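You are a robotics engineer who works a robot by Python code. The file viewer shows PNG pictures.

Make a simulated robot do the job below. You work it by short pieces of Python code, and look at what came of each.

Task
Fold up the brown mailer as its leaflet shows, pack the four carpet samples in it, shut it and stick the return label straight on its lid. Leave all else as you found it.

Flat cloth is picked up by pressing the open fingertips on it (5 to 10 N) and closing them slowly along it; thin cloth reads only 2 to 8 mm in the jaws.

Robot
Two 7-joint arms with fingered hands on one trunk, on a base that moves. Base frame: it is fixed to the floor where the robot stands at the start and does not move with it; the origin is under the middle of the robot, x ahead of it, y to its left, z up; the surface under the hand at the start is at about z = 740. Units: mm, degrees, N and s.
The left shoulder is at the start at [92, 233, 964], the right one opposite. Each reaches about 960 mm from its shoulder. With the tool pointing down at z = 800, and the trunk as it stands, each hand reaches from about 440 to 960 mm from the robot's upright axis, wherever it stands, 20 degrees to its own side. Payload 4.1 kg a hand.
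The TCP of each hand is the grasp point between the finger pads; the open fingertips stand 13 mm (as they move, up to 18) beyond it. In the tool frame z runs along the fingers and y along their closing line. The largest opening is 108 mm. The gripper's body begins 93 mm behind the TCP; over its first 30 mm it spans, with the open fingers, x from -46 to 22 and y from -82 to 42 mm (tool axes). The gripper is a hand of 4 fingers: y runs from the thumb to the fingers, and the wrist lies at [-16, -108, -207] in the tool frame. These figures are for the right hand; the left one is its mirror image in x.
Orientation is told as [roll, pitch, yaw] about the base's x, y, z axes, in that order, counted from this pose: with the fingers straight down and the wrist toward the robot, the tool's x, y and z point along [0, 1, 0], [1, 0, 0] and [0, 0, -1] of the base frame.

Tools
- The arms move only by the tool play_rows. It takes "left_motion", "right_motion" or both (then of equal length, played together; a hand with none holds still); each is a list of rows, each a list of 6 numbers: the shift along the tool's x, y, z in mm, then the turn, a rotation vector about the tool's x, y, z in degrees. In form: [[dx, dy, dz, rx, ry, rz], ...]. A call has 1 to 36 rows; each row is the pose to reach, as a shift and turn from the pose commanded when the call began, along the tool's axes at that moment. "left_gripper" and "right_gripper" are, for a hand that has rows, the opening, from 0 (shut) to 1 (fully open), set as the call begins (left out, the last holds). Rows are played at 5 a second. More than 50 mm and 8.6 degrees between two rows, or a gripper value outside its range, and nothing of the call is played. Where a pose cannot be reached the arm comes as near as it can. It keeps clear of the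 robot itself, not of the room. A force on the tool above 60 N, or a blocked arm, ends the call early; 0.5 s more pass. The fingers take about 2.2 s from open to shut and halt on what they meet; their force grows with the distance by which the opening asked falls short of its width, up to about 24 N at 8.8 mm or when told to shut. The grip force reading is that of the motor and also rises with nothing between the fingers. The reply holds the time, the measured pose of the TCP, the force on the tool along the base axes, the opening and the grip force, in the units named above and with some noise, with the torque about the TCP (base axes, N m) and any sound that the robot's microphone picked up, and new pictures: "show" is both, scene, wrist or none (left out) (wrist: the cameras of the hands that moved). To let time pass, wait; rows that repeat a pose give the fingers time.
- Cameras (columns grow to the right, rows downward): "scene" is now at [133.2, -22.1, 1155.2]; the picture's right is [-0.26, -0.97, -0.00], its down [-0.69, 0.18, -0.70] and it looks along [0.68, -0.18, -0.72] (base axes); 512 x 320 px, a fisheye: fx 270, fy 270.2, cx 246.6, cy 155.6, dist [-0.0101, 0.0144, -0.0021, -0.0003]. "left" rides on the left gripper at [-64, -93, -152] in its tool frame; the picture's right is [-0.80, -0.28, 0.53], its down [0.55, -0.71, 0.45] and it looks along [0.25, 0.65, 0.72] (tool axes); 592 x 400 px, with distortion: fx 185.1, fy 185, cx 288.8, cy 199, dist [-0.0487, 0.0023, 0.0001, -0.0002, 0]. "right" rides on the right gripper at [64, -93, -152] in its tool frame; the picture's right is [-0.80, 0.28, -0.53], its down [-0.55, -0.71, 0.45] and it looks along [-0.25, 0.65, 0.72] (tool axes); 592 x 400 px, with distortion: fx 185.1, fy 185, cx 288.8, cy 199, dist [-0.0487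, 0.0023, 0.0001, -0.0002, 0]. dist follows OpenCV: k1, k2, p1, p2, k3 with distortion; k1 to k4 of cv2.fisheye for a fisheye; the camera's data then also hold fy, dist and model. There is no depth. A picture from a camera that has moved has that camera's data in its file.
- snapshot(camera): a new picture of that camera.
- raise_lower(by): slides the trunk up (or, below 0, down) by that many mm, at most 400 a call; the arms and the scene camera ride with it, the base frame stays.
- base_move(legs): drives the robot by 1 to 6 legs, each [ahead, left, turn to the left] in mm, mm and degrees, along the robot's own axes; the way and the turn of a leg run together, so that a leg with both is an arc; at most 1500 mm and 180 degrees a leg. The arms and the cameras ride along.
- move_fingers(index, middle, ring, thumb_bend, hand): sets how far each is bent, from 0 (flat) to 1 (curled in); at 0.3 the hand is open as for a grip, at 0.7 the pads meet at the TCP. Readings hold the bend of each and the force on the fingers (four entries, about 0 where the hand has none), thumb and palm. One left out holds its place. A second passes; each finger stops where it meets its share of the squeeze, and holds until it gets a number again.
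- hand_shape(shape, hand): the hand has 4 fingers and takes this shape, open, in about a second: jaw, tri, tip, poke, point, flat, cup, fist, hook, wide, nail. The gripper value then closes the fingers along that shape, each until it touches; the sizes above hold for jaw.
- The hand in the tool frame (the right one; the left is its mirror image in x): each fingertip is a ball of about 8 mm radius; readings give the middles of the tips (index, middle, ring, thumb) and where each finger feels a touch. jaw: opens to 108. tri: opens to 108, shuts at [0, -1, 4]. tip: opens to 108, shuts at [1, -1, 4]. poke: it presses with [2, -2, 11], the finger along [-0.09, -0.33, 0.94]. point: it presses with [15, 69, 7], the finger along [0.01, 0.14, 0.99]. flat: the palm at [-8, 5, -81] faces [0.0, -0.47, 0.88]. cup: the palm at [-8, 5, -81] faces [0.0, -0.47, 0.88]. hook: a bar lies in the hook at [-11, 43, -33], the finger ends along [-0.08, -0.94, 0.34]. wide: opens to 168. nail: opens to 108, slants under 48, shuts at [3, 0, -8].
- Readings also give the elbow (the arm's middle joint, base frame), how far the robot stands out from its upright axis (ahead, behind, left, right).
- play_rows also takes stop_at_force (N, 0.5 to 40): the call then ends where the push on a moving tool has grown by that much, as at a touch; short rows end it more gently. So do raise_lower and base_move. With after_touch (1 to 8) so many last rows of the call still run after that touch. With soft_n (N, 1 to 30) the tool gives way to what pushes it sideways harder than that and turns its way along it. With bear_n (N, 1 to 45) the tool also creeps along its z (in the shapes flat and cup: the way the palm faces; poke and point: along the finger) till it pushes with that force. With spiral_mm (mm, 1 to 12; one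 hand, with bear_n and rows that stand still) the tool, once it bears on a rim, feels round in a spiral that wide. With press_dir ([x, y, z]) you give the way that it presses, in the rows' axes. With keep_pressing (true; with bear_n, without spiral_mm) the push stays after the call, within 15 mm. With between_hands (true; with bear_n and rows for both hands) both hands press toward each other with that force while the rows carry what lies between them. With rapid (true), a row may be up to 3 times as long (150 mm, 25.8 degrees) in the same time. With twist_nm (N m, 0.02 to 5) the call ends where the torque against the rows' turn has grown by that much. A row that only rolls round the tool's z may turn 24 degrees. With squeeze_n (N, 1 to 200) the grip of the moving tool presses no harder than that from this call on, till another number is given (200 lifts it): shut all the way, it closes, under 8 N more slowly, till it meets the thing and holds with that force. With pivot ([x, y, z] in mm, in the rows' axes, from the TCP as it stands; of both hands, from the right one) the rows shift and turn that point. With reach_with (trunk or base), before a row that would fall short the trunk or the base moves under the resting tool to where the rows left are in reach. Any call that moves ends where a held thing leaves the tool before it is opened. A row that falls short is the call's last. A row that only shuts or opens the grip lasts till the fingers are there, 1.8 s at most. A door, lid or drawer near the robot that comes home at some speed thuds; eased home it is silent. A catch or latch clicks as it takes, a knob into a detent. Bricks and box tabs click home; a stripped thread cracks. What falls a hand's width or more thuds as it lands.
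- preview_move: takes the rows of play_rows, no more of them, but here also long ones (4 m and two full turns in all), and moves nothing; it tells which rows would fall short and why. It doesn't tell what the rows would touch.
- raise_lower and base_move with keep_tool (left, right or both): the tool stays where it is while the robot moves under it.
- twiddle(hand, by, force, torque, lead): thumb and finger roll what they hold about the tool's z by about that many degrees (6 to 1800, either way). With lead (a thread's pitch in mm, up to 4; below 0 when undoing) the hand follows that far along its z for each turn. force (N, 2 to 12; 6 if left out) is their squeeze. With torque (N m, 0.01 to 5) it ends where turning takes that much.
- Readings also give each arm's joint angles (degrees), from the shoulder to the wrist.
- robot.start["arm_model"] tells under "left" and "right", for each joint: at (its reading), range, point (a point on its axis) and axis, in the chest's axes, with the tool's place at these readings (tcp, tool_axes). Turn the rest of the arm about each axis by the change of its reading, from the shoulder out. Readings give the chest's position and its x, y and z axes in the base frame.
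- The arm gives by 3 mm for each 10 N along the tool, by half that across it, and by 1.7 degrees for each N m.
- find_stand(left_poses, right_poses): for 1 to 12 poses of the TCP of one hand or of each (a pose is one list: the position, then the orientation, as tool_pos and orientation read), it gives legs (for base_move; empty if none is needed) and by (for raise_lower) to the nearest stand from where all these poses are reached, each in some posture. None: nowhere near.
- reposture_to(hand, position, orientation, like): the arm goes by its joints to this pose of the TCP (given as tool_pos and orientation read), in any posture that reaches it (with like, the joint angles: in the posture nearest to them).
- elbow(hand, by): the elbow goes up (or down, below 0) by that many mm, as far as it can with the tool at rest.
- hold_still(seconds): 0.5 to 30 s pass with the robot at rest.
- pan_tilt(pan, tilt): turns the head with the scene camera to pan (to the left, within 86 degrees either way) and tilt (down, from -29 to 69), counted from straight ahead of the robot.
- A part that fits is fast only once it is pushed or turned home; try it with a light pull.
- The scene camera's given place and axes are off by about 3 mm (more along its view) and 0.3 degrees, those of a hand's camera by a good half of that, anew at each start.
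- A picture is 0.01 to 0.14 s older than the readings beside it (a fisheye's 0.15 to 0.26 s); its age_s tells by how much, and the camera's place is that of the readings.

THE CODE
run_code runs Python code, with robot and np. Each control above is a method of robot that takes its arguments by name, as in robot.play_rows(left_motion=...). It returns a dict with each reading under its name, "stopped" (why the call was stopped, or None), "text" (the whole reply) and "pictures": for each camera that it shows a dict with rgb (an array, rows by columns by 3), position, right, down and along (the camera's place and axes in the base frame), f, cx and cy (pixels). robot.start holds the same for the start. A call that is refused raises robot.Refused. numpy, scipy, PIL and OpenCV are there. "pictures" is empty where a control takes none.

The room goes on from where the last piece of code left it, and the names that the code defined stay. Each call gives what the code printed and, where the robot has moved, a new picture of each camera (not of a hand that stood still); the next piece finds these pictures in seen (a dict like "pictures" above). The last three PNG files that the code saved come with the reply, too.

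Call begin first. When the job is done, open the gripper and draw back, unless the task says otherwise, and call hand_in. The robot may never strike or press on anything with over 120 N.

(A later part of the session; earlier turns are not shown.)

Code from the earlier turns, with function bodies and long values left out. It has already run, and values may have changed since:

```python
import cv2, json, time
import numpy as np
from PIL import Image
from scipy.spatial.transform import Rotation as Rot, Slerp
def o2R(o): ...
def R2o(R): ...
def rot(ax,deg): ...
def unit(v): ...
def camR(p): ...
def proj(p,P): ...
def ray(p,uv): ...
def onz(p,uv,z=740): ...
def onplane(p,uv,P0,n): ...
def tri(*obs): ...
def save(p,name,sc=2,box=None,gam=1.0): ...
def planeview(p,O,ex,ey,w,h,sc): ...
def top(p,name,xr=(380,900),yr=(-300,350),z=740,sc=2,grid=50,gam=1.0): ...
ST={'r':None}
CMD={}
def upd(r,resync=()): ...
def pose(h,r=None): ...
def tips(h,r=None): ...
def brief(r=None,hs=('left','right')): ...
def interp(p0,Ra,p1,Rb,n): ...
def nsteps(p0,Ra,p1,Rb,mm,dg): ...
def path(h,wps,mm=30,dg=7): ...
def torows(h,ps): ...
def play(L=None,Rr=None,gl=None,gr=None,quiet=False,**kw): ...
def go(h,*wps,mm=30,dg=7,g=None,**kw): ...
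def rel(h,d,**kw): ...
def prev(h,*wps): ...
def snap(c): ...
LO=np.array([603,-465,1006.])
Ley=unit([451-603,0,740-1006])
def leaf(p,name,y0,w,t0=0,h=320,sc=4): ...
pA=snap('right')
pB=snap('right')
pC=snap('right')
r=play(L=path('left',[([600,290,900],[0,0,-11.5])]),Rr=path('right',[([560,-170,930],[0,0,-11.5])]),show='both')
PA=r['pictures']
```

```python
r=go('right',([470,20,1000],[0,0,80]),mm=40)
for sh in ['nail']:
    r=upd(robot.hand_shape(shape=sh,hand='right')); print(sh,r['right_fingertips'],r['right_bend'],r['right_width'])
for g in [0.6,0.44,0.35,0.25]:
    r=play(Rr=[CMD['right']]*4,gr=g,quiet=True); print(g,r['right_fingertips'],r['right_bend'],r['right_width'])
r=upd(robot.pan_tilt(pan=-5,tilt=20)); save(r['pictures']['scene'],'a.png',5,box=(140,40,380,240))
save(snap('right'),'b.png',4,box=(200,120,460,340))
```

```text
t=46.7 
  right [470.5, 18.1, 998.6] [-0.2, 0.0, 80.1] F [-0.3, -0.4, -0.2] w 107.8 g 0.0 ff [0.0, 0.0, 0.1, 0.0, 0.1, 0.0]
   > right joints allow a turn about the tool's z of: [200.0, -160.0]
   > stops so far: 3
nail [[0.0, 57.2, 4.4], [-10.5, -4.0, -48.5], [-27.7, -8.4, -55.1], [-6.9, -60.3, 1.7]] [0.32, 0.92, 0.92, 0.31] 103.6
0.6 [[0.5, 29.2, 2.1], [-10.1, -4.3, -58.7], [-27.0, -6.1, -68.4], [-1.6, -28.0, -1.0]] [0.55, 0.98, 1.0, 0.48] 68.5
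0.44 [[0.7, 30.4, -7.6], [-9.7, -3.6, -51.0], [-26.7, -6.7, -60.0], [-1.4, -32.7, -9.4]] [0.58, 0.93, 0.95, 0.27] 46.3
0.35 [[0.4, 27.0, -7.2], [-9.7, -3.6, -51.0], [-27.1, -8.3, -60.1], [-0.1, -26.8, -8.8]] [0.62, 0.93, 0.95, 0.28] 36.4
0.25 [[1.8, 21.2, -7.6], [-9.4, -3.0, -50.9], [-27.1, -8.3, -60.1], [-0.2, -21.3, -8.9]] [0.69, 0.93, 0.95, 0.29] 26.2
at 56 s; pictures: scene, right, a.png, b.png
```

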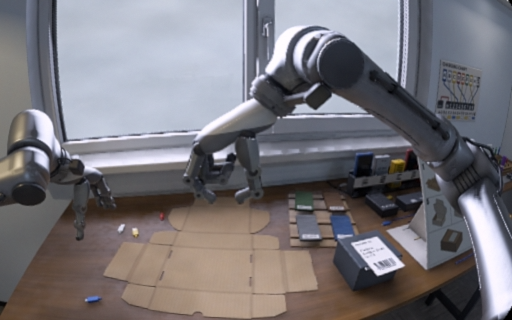

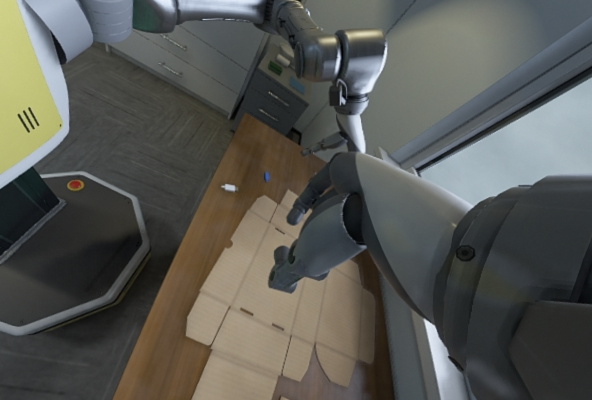

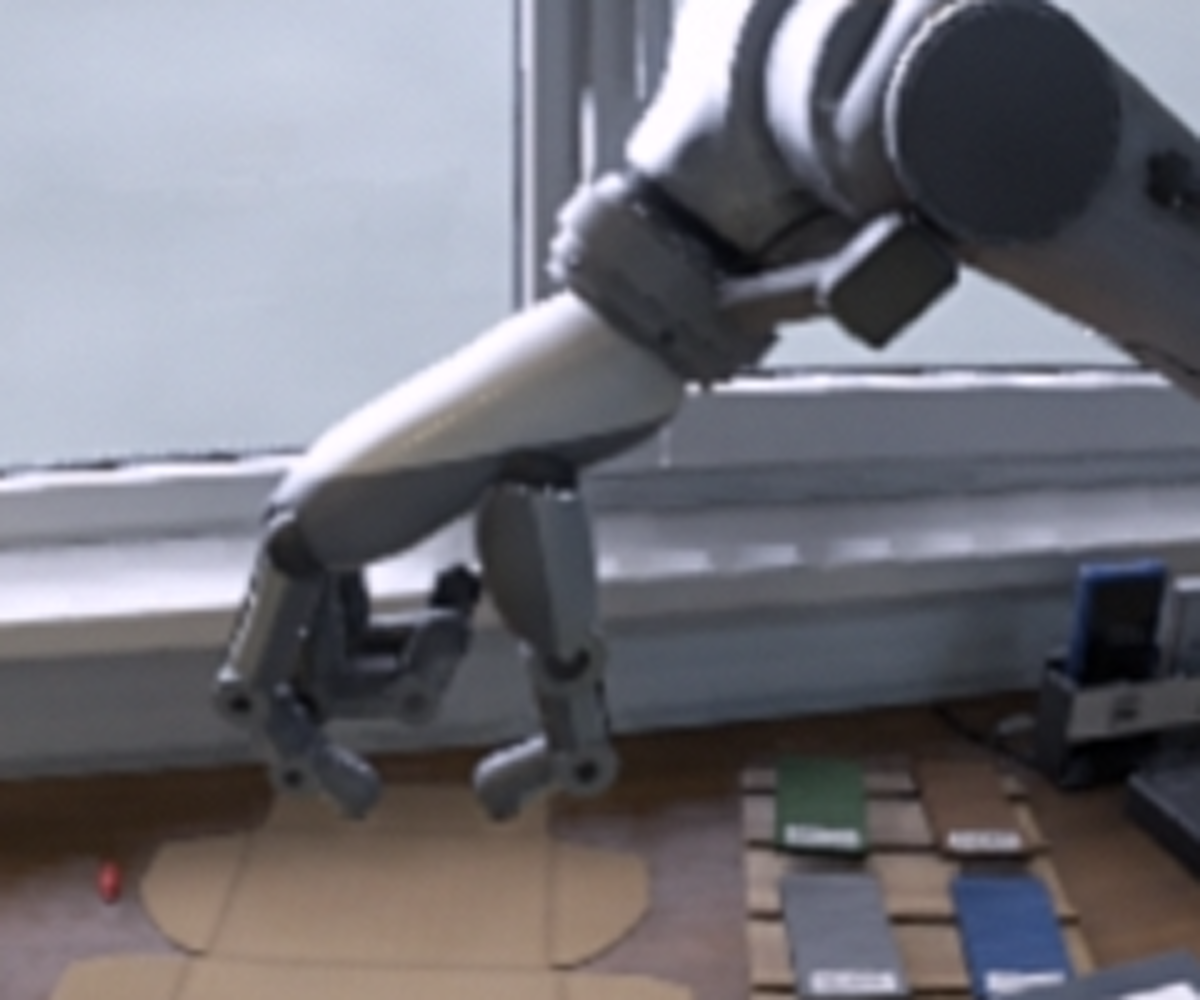

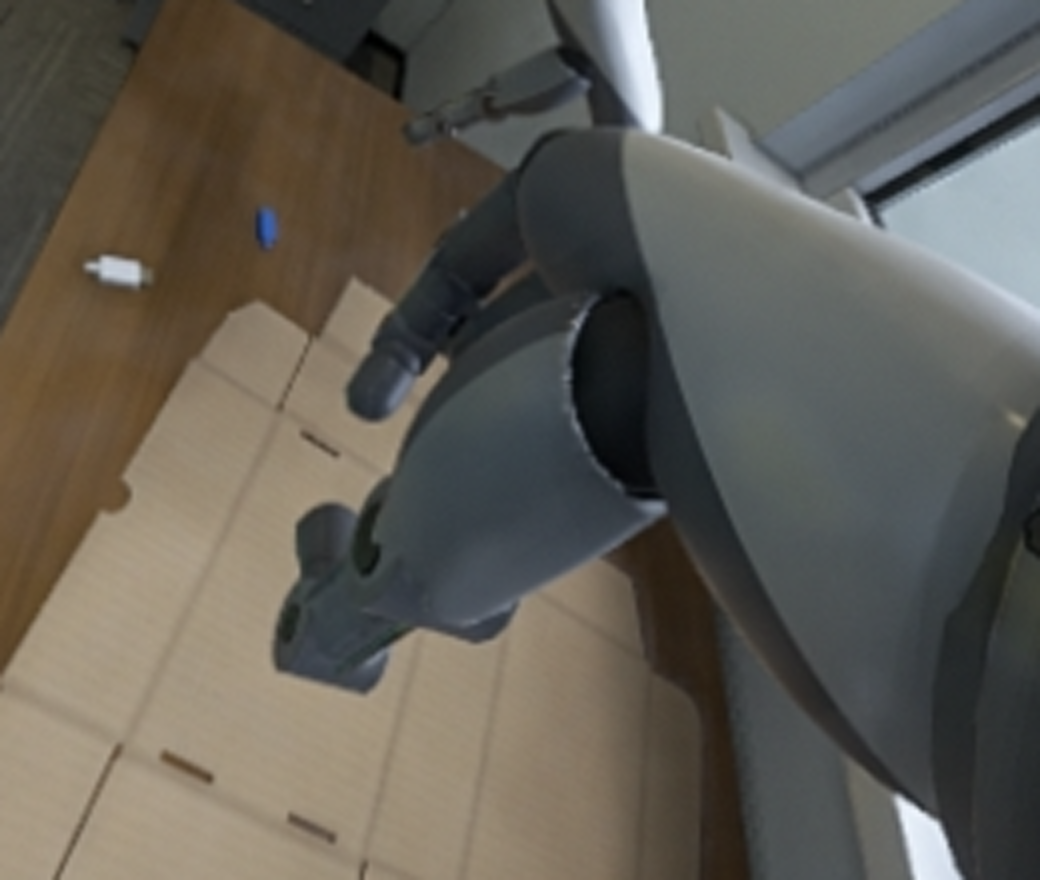

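```python
SH={}; ims=[]
def side(lbl):
    p=snap('scene'); q,R=pose('right')
    im=planeview(p,q+R@np.array([0,140,-150]),-R[:,1],R[:,2],260,180,1.6)
    for yy in range(-100,141,20):
        for zz in range(-140,21,20): cv2.circle(im,(int((140-yy)*1.6),int((zz+150)*1.6)),1 if (yy or zz) else 3,(255,255,0) if yy and zz else (255,0,0),-1)
    cv2.putText(im,lbl,(4,14),0,0.5,(255,0,0),1); ims.append(im)
    SH[lbl]=np.array(ST['r']['right_fingertips']); print(lbl,ST['r']['right_fingertips'],ST['r']['right_width'])
r=go('right',([470,20,1080],[0,0,85]),mm=40,quiet=True); upd(robot.pan_tilt(pan=-5,tilt=10))
side('nail.25')
r=play(Rr=[CMD['right']]*4,gr=0.0,quiet=True); side('nail0')
for sh,gs in [('jaw',[0.6,0.3,0]),('wide',[]),('flat',[]),('cup',[]),('hook',[]),('point',[]),('poke',[]),('tip',[0.5,0])]:
    upd(robot.hand_shape(shape=sh,hand='right')); side(sh)
    for g in gs:
        play(Rr=[CMD['right']]*5,gr=g,quiet=True); side(sh+str(g))
while len(ims)%4: ims.append(ims[0]*0)
Image.fromarray(np.vstack([np.hstack(ims[i:i+4]) for i in range(0,len(ims),4)])).save('a.png')
```

```text
nail.25 [[1.8, 21.2, -7.6], [-9.4, -3.0, -50.9], [-27.1, -8.3, -60.1], [0.3, -21.9, -8.5]] 26.2
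nail0 [[3.2, 5.1, -8.3], [-9.7, -3.7, -59.6], [-26.6, -6.5, -68.4], [3.3, -4.0, -9.5]] 0.1
jaw [[8.4, 58.5, 5.1], [-10.3, 51.8, 4.6], [-27.9, 52.7, 1.9], [-7.6, -56.5, 3.2]] 101.6
jaw0.6 [[7.9, 39.4, 4.1], [-10.3, 40.3, 4.0], [-27.0, 40.9, 0.1], [-3.7, -40.4, 2.6]] 65.0
jaw0.3 [[8.9, 23.9, 4.4], [-10.0, 22.8, 3.4], [-27.1, 24.8, -0.4], [-2.2, -25.1, 2.7]] 32.8
jaw0 [[13.8, 1.9, 3.5], [-10.0, -2.3, 0.7], [-26.5, 3.7, -0.1], [3.2, 1.7, 0.3]] 0.0
wide [[10.7, 89.0, -16.9], [-9.9, 91.7, -16.7], [-26.9, 89.9, -21.2], [-10.5, -85.2, -11.7]] 156.1
flat [[12.6, 103.5, -25.2], [-11.3, 114.8, -20.3], [-34.6, 106.0, -25.3], [13.0, 49.2, -25.0]] 103.5
cup [[20.6, 105.7, -29.1], [-10.2, 118.7, -26.0], [-40.6, 109.0, -30.1], [11.0, 40.1, -17.9]] 60.0
hook [[9.5, 51.7, -13.4], [-10.6, 42.9, -10.0], [-29.5, 38.1, -13.9], [12.1, 45.5, -22.3]] 40.1
point [[15.4, 69.1, -1.2], [-11.1, -7.4, -57.9], [-26.5, -10.6, -65.3], [11.1, 34.8, -27.9]] 0.0
poke [[3.0, 1.5, 4.2], [-9.8, -3.5, -45.3], [-27.0, -7.4, -56.7], [5.9, -1.2, -42.4]] 0.0
tip [[0.3, 58.0, 3.8], [-10.0, -4.2, -51.2], [-27.1, -7.7, -59.0], [-7.0, -58.5, 3.1]] 102.5
tip0.5 [[0.6, 34.3, 5.0], [-10.0, -4.2, -51.2], [-26.9, -7.2, -59.7], [-2.7, -35.0, 3.4]] 54.7
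tip0 [[2.0, 3.0, 4.0], [-10.6, -3.2, -57.7], [-27.0, -7.1, -66.0], [0.4, -6.0, 3.0]] 0.0
at 83 s; pictures: scene, right, a.png
```

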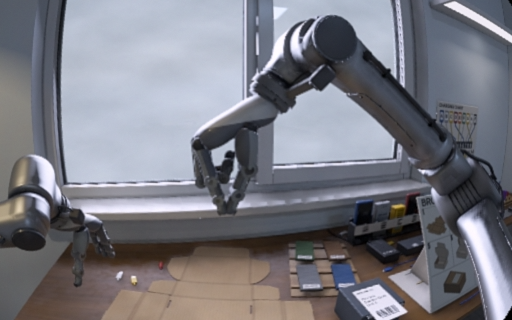

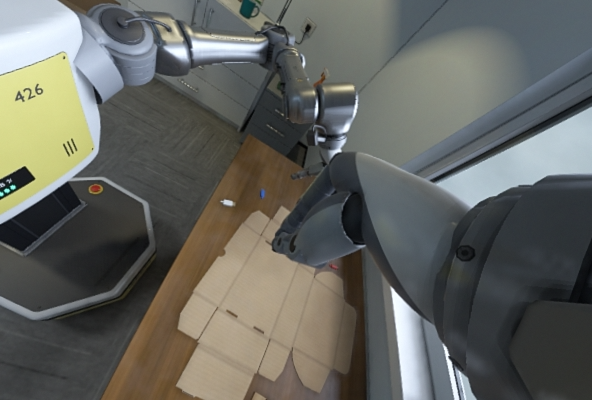

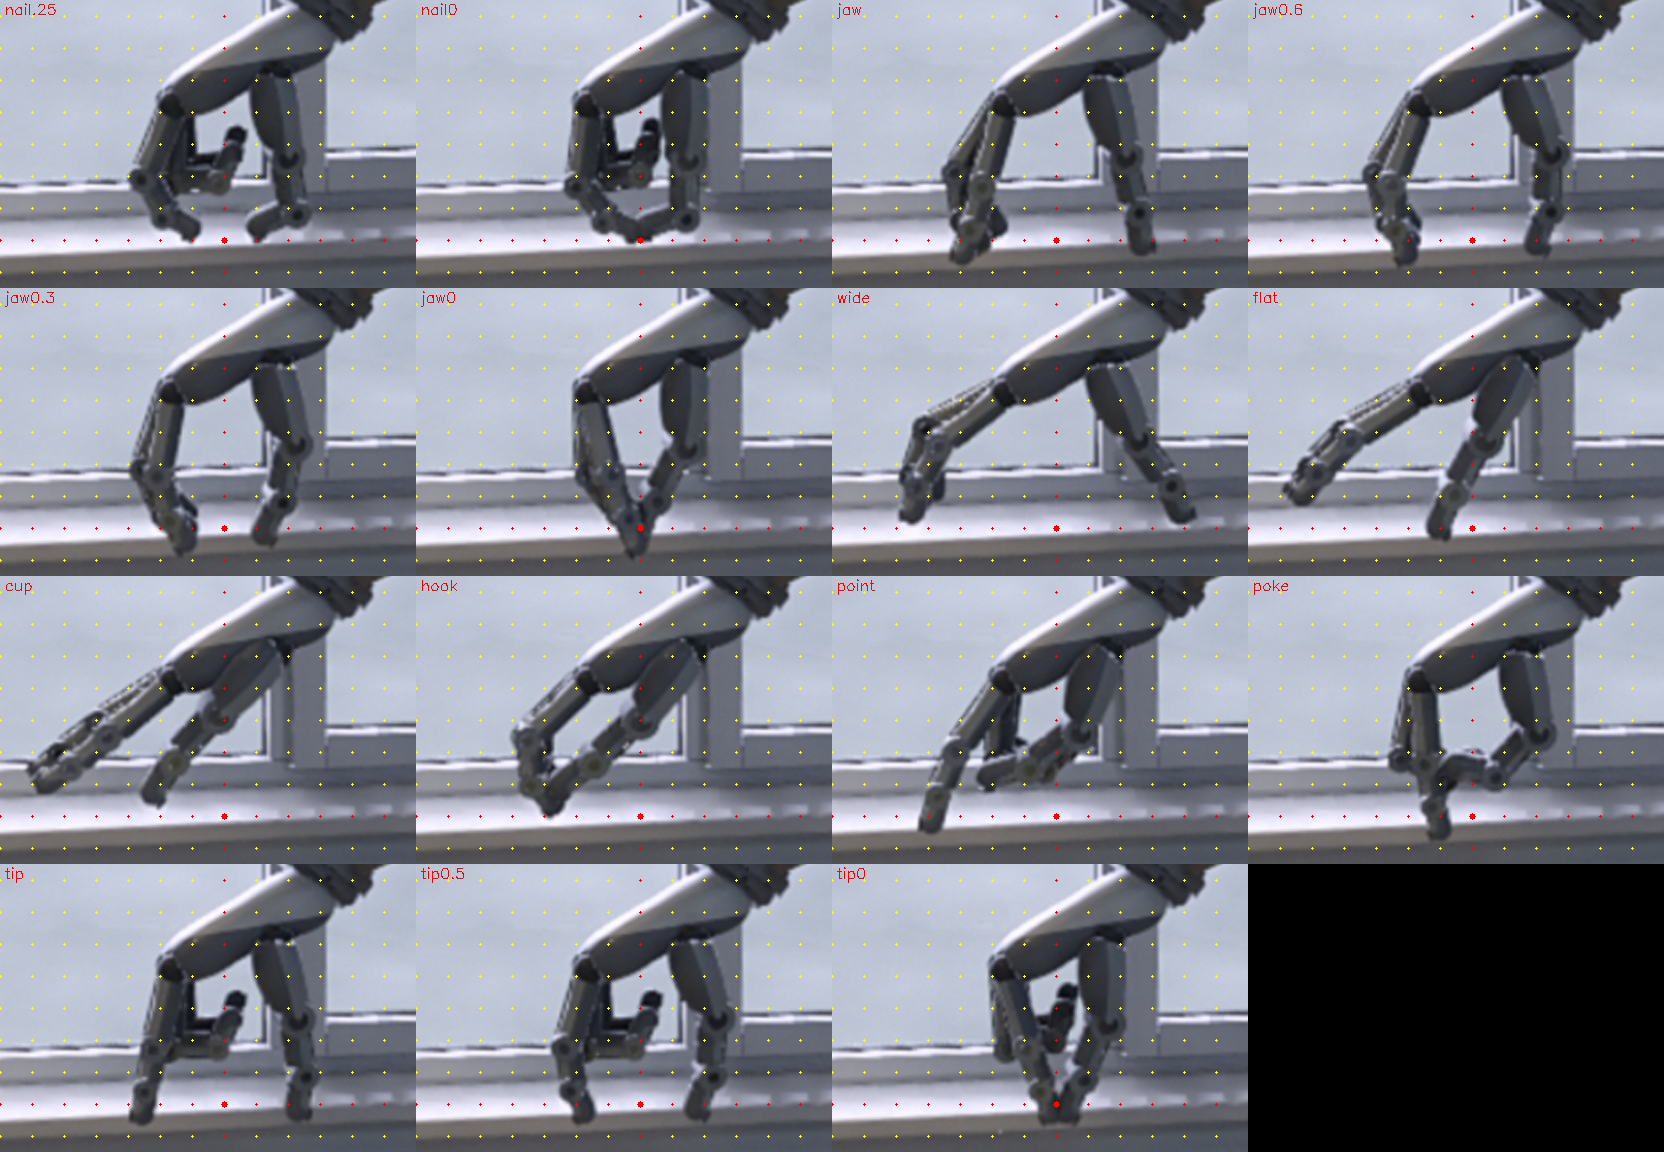

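```python
upd(robot.pan_tilt(pan=3,tilt=45))
upd(robot.hand_shape(shape='poke',hand='right'))
r=go('right',([520,-20,850],[0,0,20]),([600,40,775],[0,0,20]),mm=40,quiet=True)
def touch(h,d,f=3,mm=3,**kw):
    r=go(h,(CMD[h][0]+np.array(d,float),None),mm=mm,stop_at_force=f,quiet=True,**kw); return r
for xy in [(600,40),(410,0),(470,-160)]:
    go('right',([xy[0],xy[1],775],None),quiet=True)
    r=touch('right',[0,0,-35]); print(tips('right')[0], r['right_force'])
    r=upd(robot.hold_still(seconds=0.6)); print(tips('right')[0], r['right_force'],r['right_fingertips'][0])
    rel('right',[0,0,20],quiet=True)
print(r['text'])
```

```text
t=92.1 STOP:stopped in row 9 (right hand): the force on the tool changed by as much as was asked; the commanded pose now lies on the row's line, as far along as the tool got
  right [600.7, 39.6, 755.0] [-0.1, -0.2, 20.2] F [-0.4, 0.1, 0.6] w 0.0 g 0.0 ff [0.5, 0.1, 0.0, 0.0, 0.0, 0.1]
   > right_touch: [[5.2, 4.9, 11.4], -, -, -]
   > right joints allow a turn about the tool's z of: [110.0, -220.0]
   > stops so far: 3
   > stopped in row 9 (right hand): the force on the tool changed by as much as was asked; the commanded pose now lies on the row's line, as far along as the tool got
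[601.1  42.2 751.4] [-0.4, 0.1, 0.6]
[601.1  42.2 751.4] [0.2, 0.5, 0.8] [2.3, 1.3, 3.6]
t=96.6 
  right [431.7, 2.9, 774.6] [-0.1, -0.2, 20.2] F [0.0, 0.5, 0.0] w 0.0 g 0.0 ff [0.0, 0.0, 0.0, 0.1, 0.0, 0.1]
   > right hand out of reach, approached as far as the arm can: row 7 (row 7: joint 3, 4 at its end (1 is at the shoulder); short by 20.0 mm and 0.0 degrees)
   > right joints allow a turn about the tool's z of: [0.0, -360.0]
   > stops so far: 3
t=99.0 STOP:stopped in row 10 (right hand): the force on the tool changed by as much as was asked; the commanded pose now lies on the row's line, as far along as the tool got
  right [429.0, 3.3, 752.6] [-0.1, -0.1, 20.2] F [-0.1, -0.3, -0.1] w 0.0 g 0.0 ff [0.1, 0.1, 0.0, 0.0, 0.0, 0.0]
   > right joints allow a turn about the tool's z of: [0.0, -360.0]
   > stops so far: 3
   > stopped in row 10 (right hand): the force on the tool changed by as much as was asked; the commanded pose now lies on the row's line, as far along as the tool got
[428.1   4.6 749.3] [-0.1, -0.3, -0.1]
[428.1   4.7 749.3] [0.3, -0.7, -0.3] [1.5, -0.4, 3.3]
t=100.7 
  right [430.3, 3.5, 770.8] [0.1, 0.2, 20.2] F [0.2, 0.2, -0.2] w 0.0 g 0.0 ff [0.0, 0.0, 0.0, 0.1, 0.0, 0.0]
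   > right hand out of reach, approached as far as the arm can: row 1 (row 1: joint 3, 4 at its end (1 is at the shoulder); short by 27.0 mm and 0.0 degrees)
   > right joints allow a turn about the tool's z of: [0.0, -360.0]
   > stops so far: 3
t=103.0 STOP:stopped in row 9 (right hand): the force on the tool changed by as much as was asked; the commanded pose now lies on the row's line, as far along as the tool got
  right [431.4, 2.2, 752.5] [0.1, 0.2, 20.3] F [0.0, 0.5, -0.2] w 0.0 g 0.1 ff [0.3, 0.0, 0.0, 0.1, 0.0, 0.0]
   > right joints allow a turn about the tool's z of: [0.0, -360.0]
   > stops so far: 3
   > stopped in row 9 (right hand): the force on the tool changed by as much as was asked; the commanded pose now lies on the row's line, as far along as the tool got
[430.5   3.5 749.2] [0.0, 0.5, -0.2]
[428.5   4.5 749.4] [-0.9, -0.1, 0.0] [1.5, -0.4, 3.3]
time: 103.6
left_tool_pos: [597.3, 285.9, 899.4]
left_orientation: [0.0, 0.3, -11.4]
left_force: [0.3, 0.3, -0.1]
left_mean force: [0.01, 0.05, 0.26]
left_wrist_torque: [0.06, -0.01, 0.01]
left_width: 107.5
left_finger_force: 0.0
left_shape: jaw
left_bend: [0.3, 0.3, 0.3, 0.3]
left_finger forces: [0.1, 0.1, 0.2, 0.0, 0.0, 0.1]
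left_fingertips: [[-8.9, 60.9, 3.8], [10.3, 62.2, 3.7], [27.7, 61.8, 0.1], [6.8, -61.4, 2.5]]
left_joint angles: [76.2, 81.6, -54.4, 129.4, 75.1, -77.7, 62.2]
left_elbow: [309.3, 603.4, 1029.8]
right_tool_pos: [429.4, 3.2, 752.7]
right_orientation: [0.0, 0.2, 20.3]
right_force: [-0.9, -0.1, 0.0]
right_mean force: [0.02, 0.24, 0.12]
right_wrist_torque: [-0.01, 0.04, 0.01]
right_width: 0.0
right_finger_force: 0.1
right_shape: poke
right_bend: [0.71, 0.93, 0.95, 1.0]
right_finger forces: [0.1, 0.1, 0.0, 0.0, 0.0, 0.0]
right_fingertips: [[1.5, -0.4, 3.3], [-8.6, -4.4, -50.8], [-26.6, -7.8, -60.2], [6.2, -2.9, -43.8]]
right_joint angles: [137.5, 37.0, -146.0, 144.3, 14.1, -37.8, 148.2]
right_elbow: [310.7, -224.3, 1252.4]
trunk travel left (down, up): [-449.0, 491.0]
robot x, y, heading: [-18.6, 67.6, -5.0]
stands out: [677.0, 289.0, 631.0, 332.0]
chest position: [-13.9, 67.9, 942.2]
chest axes: [[0.9963, -0.0855, -0.0035], [0.0855, 0.9963, -0.0012], [0.0036, 0.0009, 1.0]]
head pan, tilt: [3.0, 45.0]
stops so far: 3
at 104 s; pictures: scene, right
```

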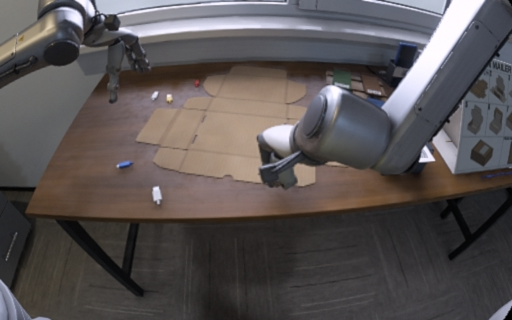

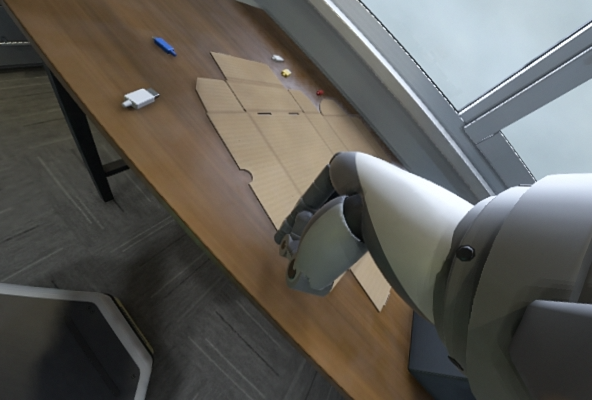

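```python
h3=r'''
AM=robot.start['arm_model']
def chest(r=None):
    r=r or ST['r']; return np.array(r['chest position']),np.array(r['chest axes']).T
def fk(h,q,full=False):
    m=AM[h]; R=np.eye(3); t=np.zeros(3); pts=[];axs=[]
    for i in range(7):
        a=np.array(m['axis'][i]);p=np.array(m['point'][i])
        pts.append(R@p+t); axs.append(R@a)
        Q=Rot.from_rotvec(unit(a)*np.radians(q[i]-m['at'][i])).as_matrix()
        t=t+R@(p-Q@p); R=R@Q
    c,C=chest()
    P=C@(R@np.array(m['tcp'])+t)+c; T=C@R@np.array(m['tool_axes']).T
    if full: return P,T,np.array(pts)@C.T+c,np.array(axs)@C.T
    return P,T
def ik(h,P,R,q0,w=0.02,it=60):
    from scipy.optimize import least_squares
    lim=np.array(AM[h]['range']); q0=np.clip(q0,lim[:,0]+2.1,lim[:,1]-2.1)
    def f(q):
        p,T=fk(h,q); return np.r_[p-P,5*Rot.from_matrix(T@R.T).as_rotvec(degrees=True),w*(q-q0)]
    s=least_squares(f,q0,bounds=(lim[:,0]+2,lim[:,1]-2),max_nfev=it)
    return s.x,np.linalg.norm(s.fun[:6])
def jq(h): return np.array(ST['r'][h+'_joint angles'])
QN={'right':np.array([60,65,-30,110,70,-80,55.]),'left':np.array([60,65,-30,110,70,-80,55.])}
def repo(h,P,o,like=None):
    o=R2o(o) if np.ndim(o)==2 else o
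    kw={} if like is None else {'like':[float(x) for x in like]}
    r=upd(robot.reposture_to(hand=h,position=[float(x) for x in P],orientation=[float(x) for x in o],**kw),(h,)); brief(r,(h,)); print(jq(h),r[h+'_elbow']); return r
'''
open('h3.py','w').write(h3); exec(h3)
print(fk('right',jq('right'))[0],R2o(fk('right',jq('right'))[1]),pose('right')[0])
print(fk('left',jq('left'))[0],R2o(fk('left',jq('left'))[1]),pose('left')[0])
r=go('right',([470,0,850],None),([560,-60,900],None),quiet=True); print(jq('right'))
r=upd(robot.base_move(legs=[[-70,6,0]]),('left','right')); brief(r); print(r['robot x, y, heading'])
repo('right',[520,-150,900],[0,0,0],QN['right'])
```

```text
[426.3   2.6 772.4] [-0.1  0.2 20.1] [430.    2.5 770.8]
[593.9 288.1 901.8] [  0.   -0.1 -11.3] [597.6 286.  899.2]
[ 151.    47.4 -146.9  126.9   75.9  -14.2   84.4]
t=108.1 
  left [525.8, 298.7, 900.4] [-0.1, 0.2, -11.4] F [0.4, 0.2, 0.4] w 107.5 g 0.1 ff [0.0, 0.0, 0.0, 0.1, 0.0, 0.0]
  right [488.9, -48.3, 900.9] [0.0, 0.1, 20.3] F [-0.1, -0.4, -0.2] w 0.0 g 0.1 ff [0.0, 0.0, 0.0, 0.1, 0.0, 0.0]
   > stops so far: 3
[-83.6, 82.4, -4.6]
t=111.8 
  right [521.0, -149.0, 899.5] [0.0, 0.1, 0.1] F [0.0, -0.2, 0.3] w 0.0 g 0.0 ff [0.0, 0.1, 0.0, 0.1, 0.0, 0.0]
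   > stops so far: 3
[ 73.   59.4 -44.4 124.   65.9 -96.1  68.1] [254.7, -437.4, 966.1]
at 112 s; pictures: scene, right, left
```

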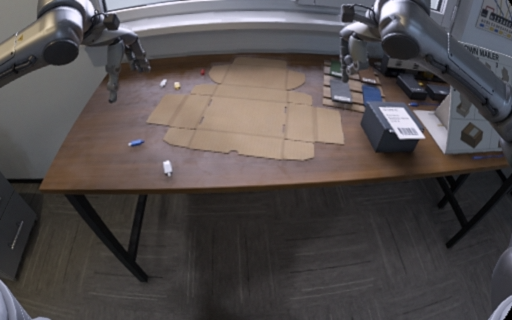

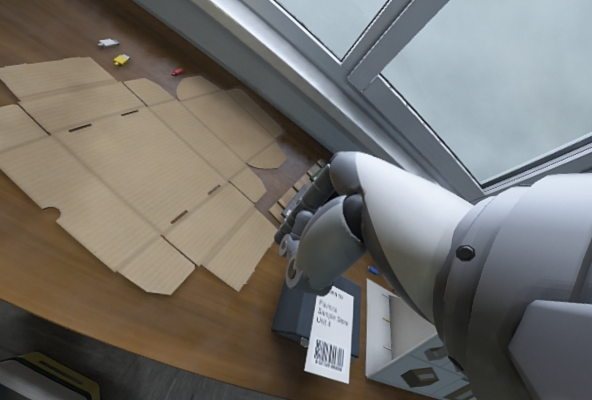

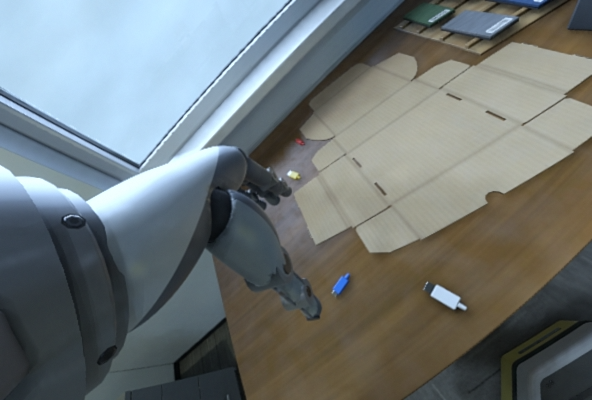

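```python
BOX={'O':np.array([603,54,743.]),'yaw':-11.8}
def BR(): return rot('z',BOX['yaw'])
def W(p): return np.array(p,float)@BR().T+BOX['O']
def Bc(P): return (np.array(P,float)-BOX['O'])@BR()
def WO(o): return BR()@(o2R(o) if np.ndim(o)==1 else o)
def btop(p,name,ur=(-170,380),vr=(-280,280),w=0,sc=2.2,grid=50,gam=1):
    im=planeview(p,W([ur[1],vr[1],w]),BR()@[0,-1,0],BR()@[-1,0,0],vr[1]-vr[0],ur[1]-ur[0],sc)
    if gam!=1: im=(255*(im/255.)**gam).astype(np.uint8)
    for x in range(int(np.ceil(ur[0]/grid)*grid),int(ur[1])+1,grid):
        r=int((ur[1]-x)*sc); cv2.putText(im,str(x),(2,r-2),0,0.45,(255,255,0),1)
        for y in range(int(np.ceil(vr[0]/grid)*grid),int(vr[1])+1,grid):
            cv2.drawMarker(im,(int((vr[1]-y)*sc),r),(0,255,255),0,7,1)
    for y in range(int(np.ceil(vr[0]/grid)*grid),int(vr[1])+1,grid): cv2.putText(im,str(y),(int((vr[1]-y)*sc)+2,12),0,0.45,(255,255,0),1)
    if name: Image.fromarray(im).save(name)
    return im
upd(robot.hand_shape(shape='poke',hand='left'))
r=play(L=path('left',[(W([30,260,90]),WO([0,0,0]))]),Rr=path('right',[(W([30,-230,110]),WO([0,0,0]))]),quiet=True)
upd(robot.hold_still(seconds=0.5))
PB={c:snap(c) for c in('left','right','scene')}
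btop(PB['left'],'a.png',ur=(-170,250),vr=(-100,280),sc=3);btop(PB['right'],'b.png',ur=(-170,250),vr=(-280,100),sc=3);btop(PB['scene'],'c.png');
```

```text
at 116 s; pictures: scene, right, left, a.png, b.png, c.png
```

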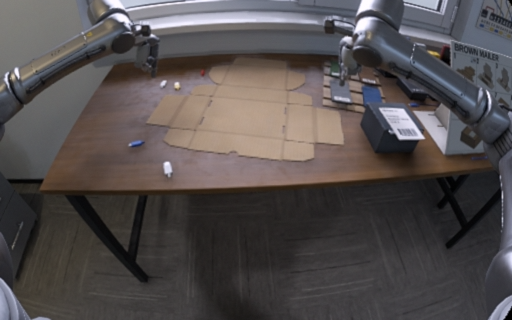

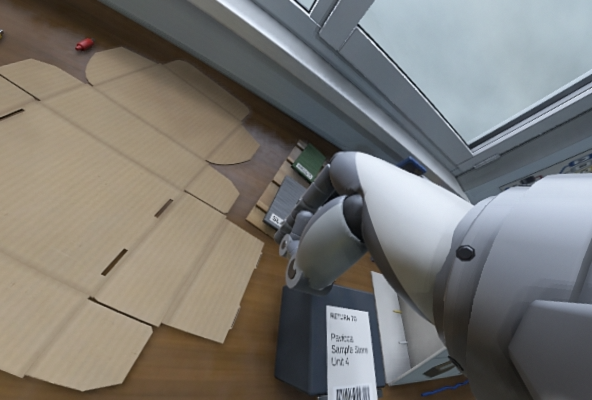

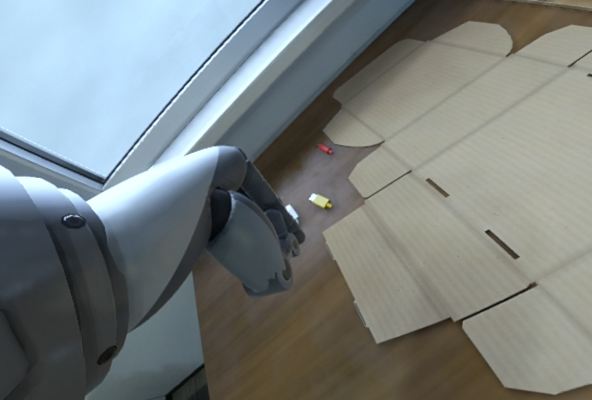

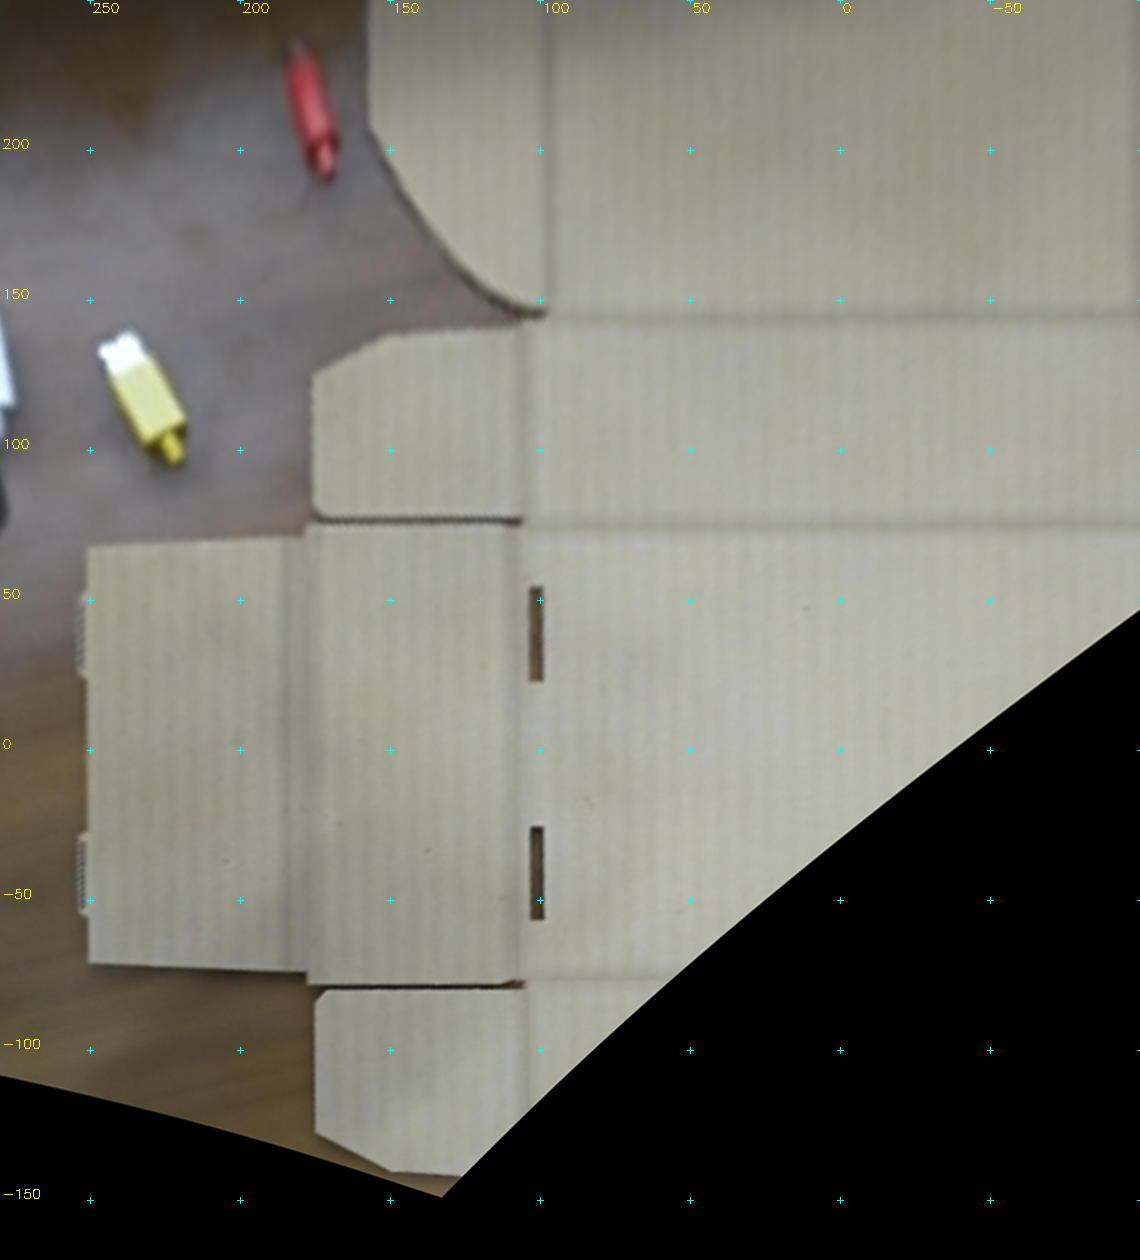

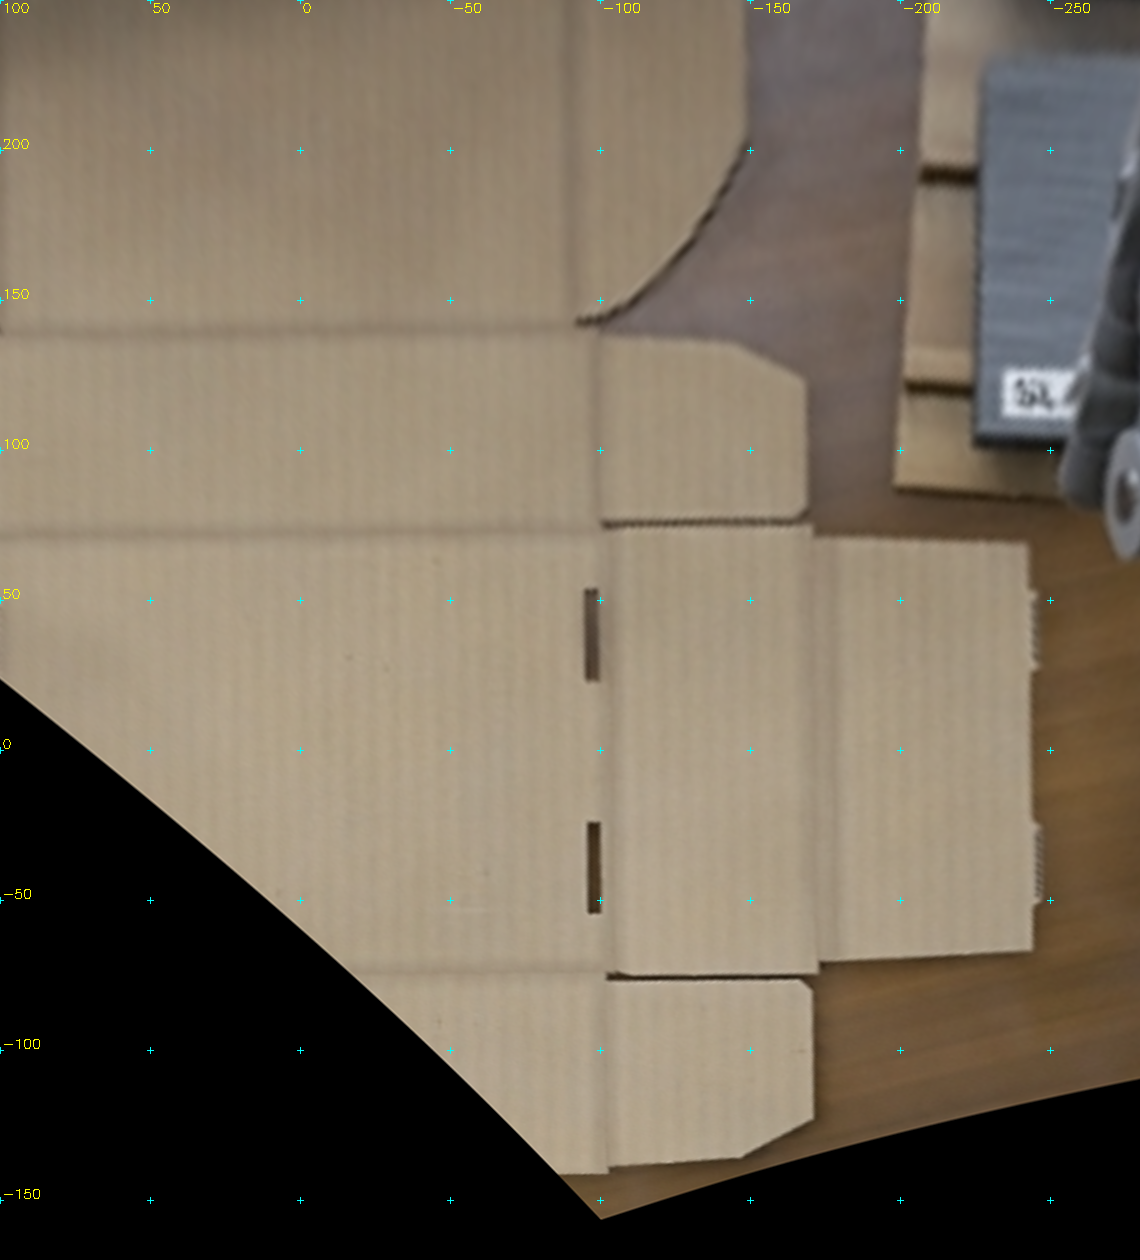

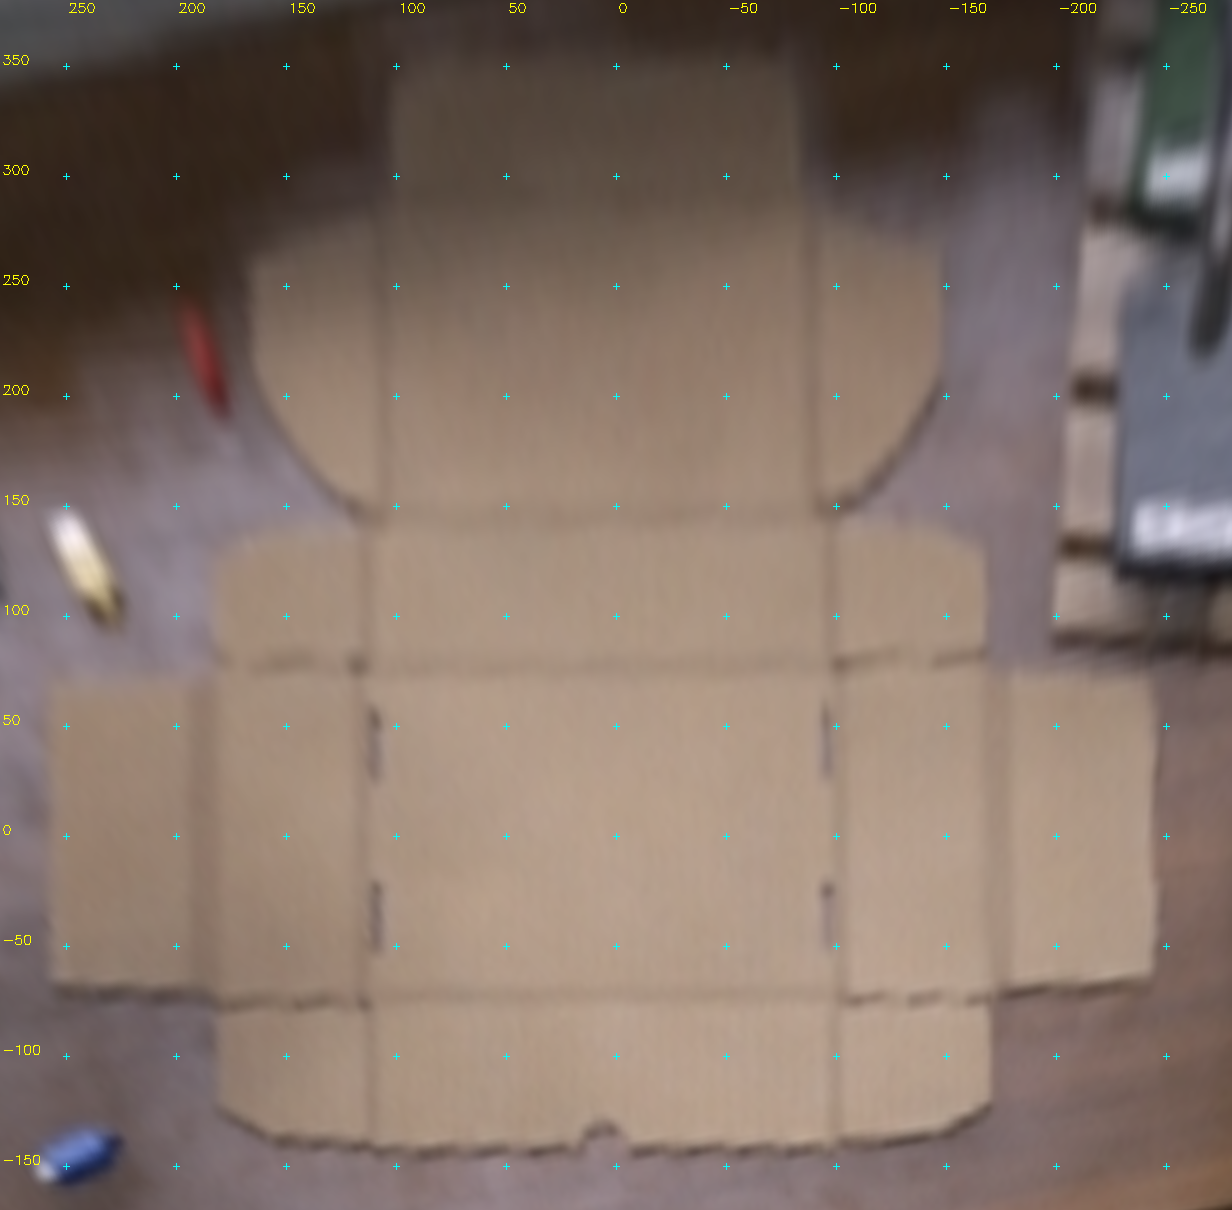

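```python
h4=r'''
def mir(P): return [(u,-v) for u,v in P]
def mu(P): return [(-u,v) for u,v in P]
ear=[(77,104),(77,169),(81,173),(124,173),(137,148),(140,104)]
wing=[(144,96),(145,106),(165,131),(205,155),(265,155),(285,96)]
so=[(-75.5,107),(-75.5,175),(75.5,175),(75.5,107)]
stp=[(-71.5,175),(-71.5,182),(71.5,182),(71.5,175)]
inn=[(-71,182),(-69,248),(-54,248),(-52,251),(-27,251),(-25,248),(25,248),(27,251),(52,251),(54,248),(69,248),(71,182)]
# name: parent, hinge point, axis (positive = up), polygon
PAN={'base':(None,None,None,[(-74.5,-107),(-74.5,107),(74.5,107),(74.5,-107)]),
'F':('base',(-74.5,0),(0,1),[(-74.5,-104),(-74.5,104),(-142,104),(-142,10),(-133,5),(-133,-5),(-142,-10),(-142,-104)]),
'B':('base',(74.5,0),(0,-1),[(74.5,-104),(74.5,104),(142.5,104),(142.5,-104)]),
'FL':('F',(0,104),(1,0),mu(ear)),'FR':('F',(0,-104),(-1,0),mir(mu(ear))),
'BL':('B',(0,104),(1,0),ear),'BR':('B',(0,-104),(-1,0),mir(ear)),
'L':('base',(0,107),(1,0),so),'Ls':('L',(0,175),(1,0),stp),'Li':('Ls',(0,182),(1,0),inn),
'R':('base',(0,-107),(-1,0),mir(so)),'Rs':('R',(0,-175),(-1,0),mir(stp)),'Ri':('Rs',(0,-182),(-1,0),mir(inn)),
'lid':('B',(142.5,0),(0,-1),[(142.5,-96),(142.5,96),(289,96),(289,-96)]),
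'WL':('lid',(0,96),(1,0),wing),'WR':('lid',(0,-96),(-1,0),mir(wing)),
'T':('lid',(289,0),(0,-1),[(289,-93),(289,93),(335,92),(350,77),(350,-77),(335,-92)])}
ANG={k:0. for k in PAN}
def ptf(n,A=None):
    A={**ANG,**(A or {})}; par,hp,ax,_=PAN[n]
    if par is None: return np.eye(3),np.zeros(3)
    R,t=ptf(par,A); Q=rot([ax[0],ax[1],0],A[n]); h=np.array([hp[0],hp[1],0.])
    return R@Q,t+R@(h-Q@h)
def pp(n,uvw,A=None):
    R,t=ptf(n,A); x=np.array(uvw,float)
    if x.shape[-1]==2: x=np.concatenate([x,np.zeros(x.shape[:-1]+(1,))],-1)
    return x@R.T+t
def overlay(p,name=None,A=None,sc=3,box=None,only=None,gam=0.8,pts=None):
    im=cv2.resize(p['rgb'],None,fx=sc,fy=sc,interpolation=cv2.INTER_CUBIC); im=(255*(im/255.)**gam).astype(np.uint8)
    for n in PAN:
        if only is not None and n not in only: continue
        P=W(pp(n,PAN[n][3],A)); P=np.vstack([P,P[:1]])
        Q=np.vstack([np.linspace(P[i],P[i+1],max(2,int(np.linalg.norm(P[i]-P[i+1])/4))) for i in range(len(P)-1)])
        for q in (proj(p,Q)+.5)*sc-.5:
            if np.all(np.isfinite(q)) and np.abs(q).max()<1e4: cv2.circle(im,(int(round(q[0])),int(round(q[1]))),1,(0,255,255) if n in('base','Li','Ri','T','FL','FR') else (255,60,60) if n in('F','B','WL','WR') else (60,255,60),-1)
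    if pts is not None:
        for q in (proj(p,np.array(pts))+.5)*sc-.5:
            if np.all(np.isfinite(q)): cv2.drawMarker(im,(int(q[0]),int(q[1])),(255,0,255),0,12,1)
    if box: im=im[int(box[1]*sc):int(box[3]*sc),int(box[0]*sc):int(box[2]*sc)]
    if name: Image.fromarray(im).save(name)
    return im
def tl(h,i): return np.array(ST['r'][h+'_fingertips'][i])
def at(h,i,b,o,loc=None):
    R=WO(o); loc=tl(h,i) if loc is None else np.array(loc); return (W(b)-R@loc,R)
def bt(h,i=None):
    t=Bc(tips(h)); return t if i is None else t[i]
def hold(t=0.5): return upd(robot.hold_still(seconds=t))
def shape(h,s,g=None):
    upd(robot.hand_shape(shape=s,hand=h))
    if g is not None: grip(h,g)
def grip(h,g,n=5,**kw):
    ps=[CMD[h]]*n
    return play(L=ps,gl=g,quiet=True,**kw) if h=='left' else play(Rr=ps,gr=g,quiet=True,**kw)
def brel(h,d,**kw): return rel(h,BR()@np.array(d,float),**kw)
def st(h):
    r=ST['r']; print(h,'tips(box) idx',bt(h,0),'th',bt(h,3),'F(box)',np.array(r[h+'_force'])@BR(),'ff',r[h+'_finger forces'],'w',r[h+'_width'],r.get(h+'_touch',''))
def press(h,f,n=4,**kw):
    ps=[CMD[h]]*n
    return play(L=ps,bear_n=f,quiet=True,**kw) if h=='left' else play(Rr=ps,bear_n=f,quiet=True,**kw)
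'''
open('h4.py','w').write(h4); exec(h4)
BOX['O']=W([0,2,0])
r=go('left',at('left',0,[-20,60,40],[0,0,-50]),at('left',0,[-20,60,14],[0,0,-50]),quiet=True)
r=press('left',5,n=6,keep_pressing=True); st('left'); print(jq('left'))
shape('right','nail',0.42)
r=go('right',at('right',3,[-120,-100,80],[0,-5,10]),at('right',3,[-162,-45,14],[0,-5,10]),quiet=True)
r=press('right',2,n=6); st('right'); print(jq('right'), ST['r']['right_fingertips'])
overlay(snap('scene'),'a.png',sc=5,box=(130,30,370,190))
save(snap('left'),'b.png',3,box=(250,60,592,400));
```

```text
left tips(box) idx [-20.1  61.1   8.6] th [-22.   60.2  55.4] F(box) [-0.1 -1.9  5. ] ff [6.3, 0.0, 0.0, 0.0, 0.0, 0.0] w 0.2 [[-5.4, 3.3, 11.2], None, None, None]
[ 71.2  53.3 -61.3 105.1  80.8 -57.9   9.4]
right tips(box) idx [-105.4  -34.3   14.8] th [-165.   -46.7   10.2] F(box) [ 0.4 -0.8 -1. ] ff [0.0, 0.1, 0.1, 0.1, 0.0, 0.0] w 45.7 
[  72.2   34.   -71.2  130.3   37.5 -103.9   98.3] [[0.1, 29.8, -8.2], [-8.6, -4.4, -50.8], [-26.6, -7.8, -60.2], [-1.9, -31.2, -9.0]]
at 127 s; pictures: scene, right, left, a.png, b.png
```

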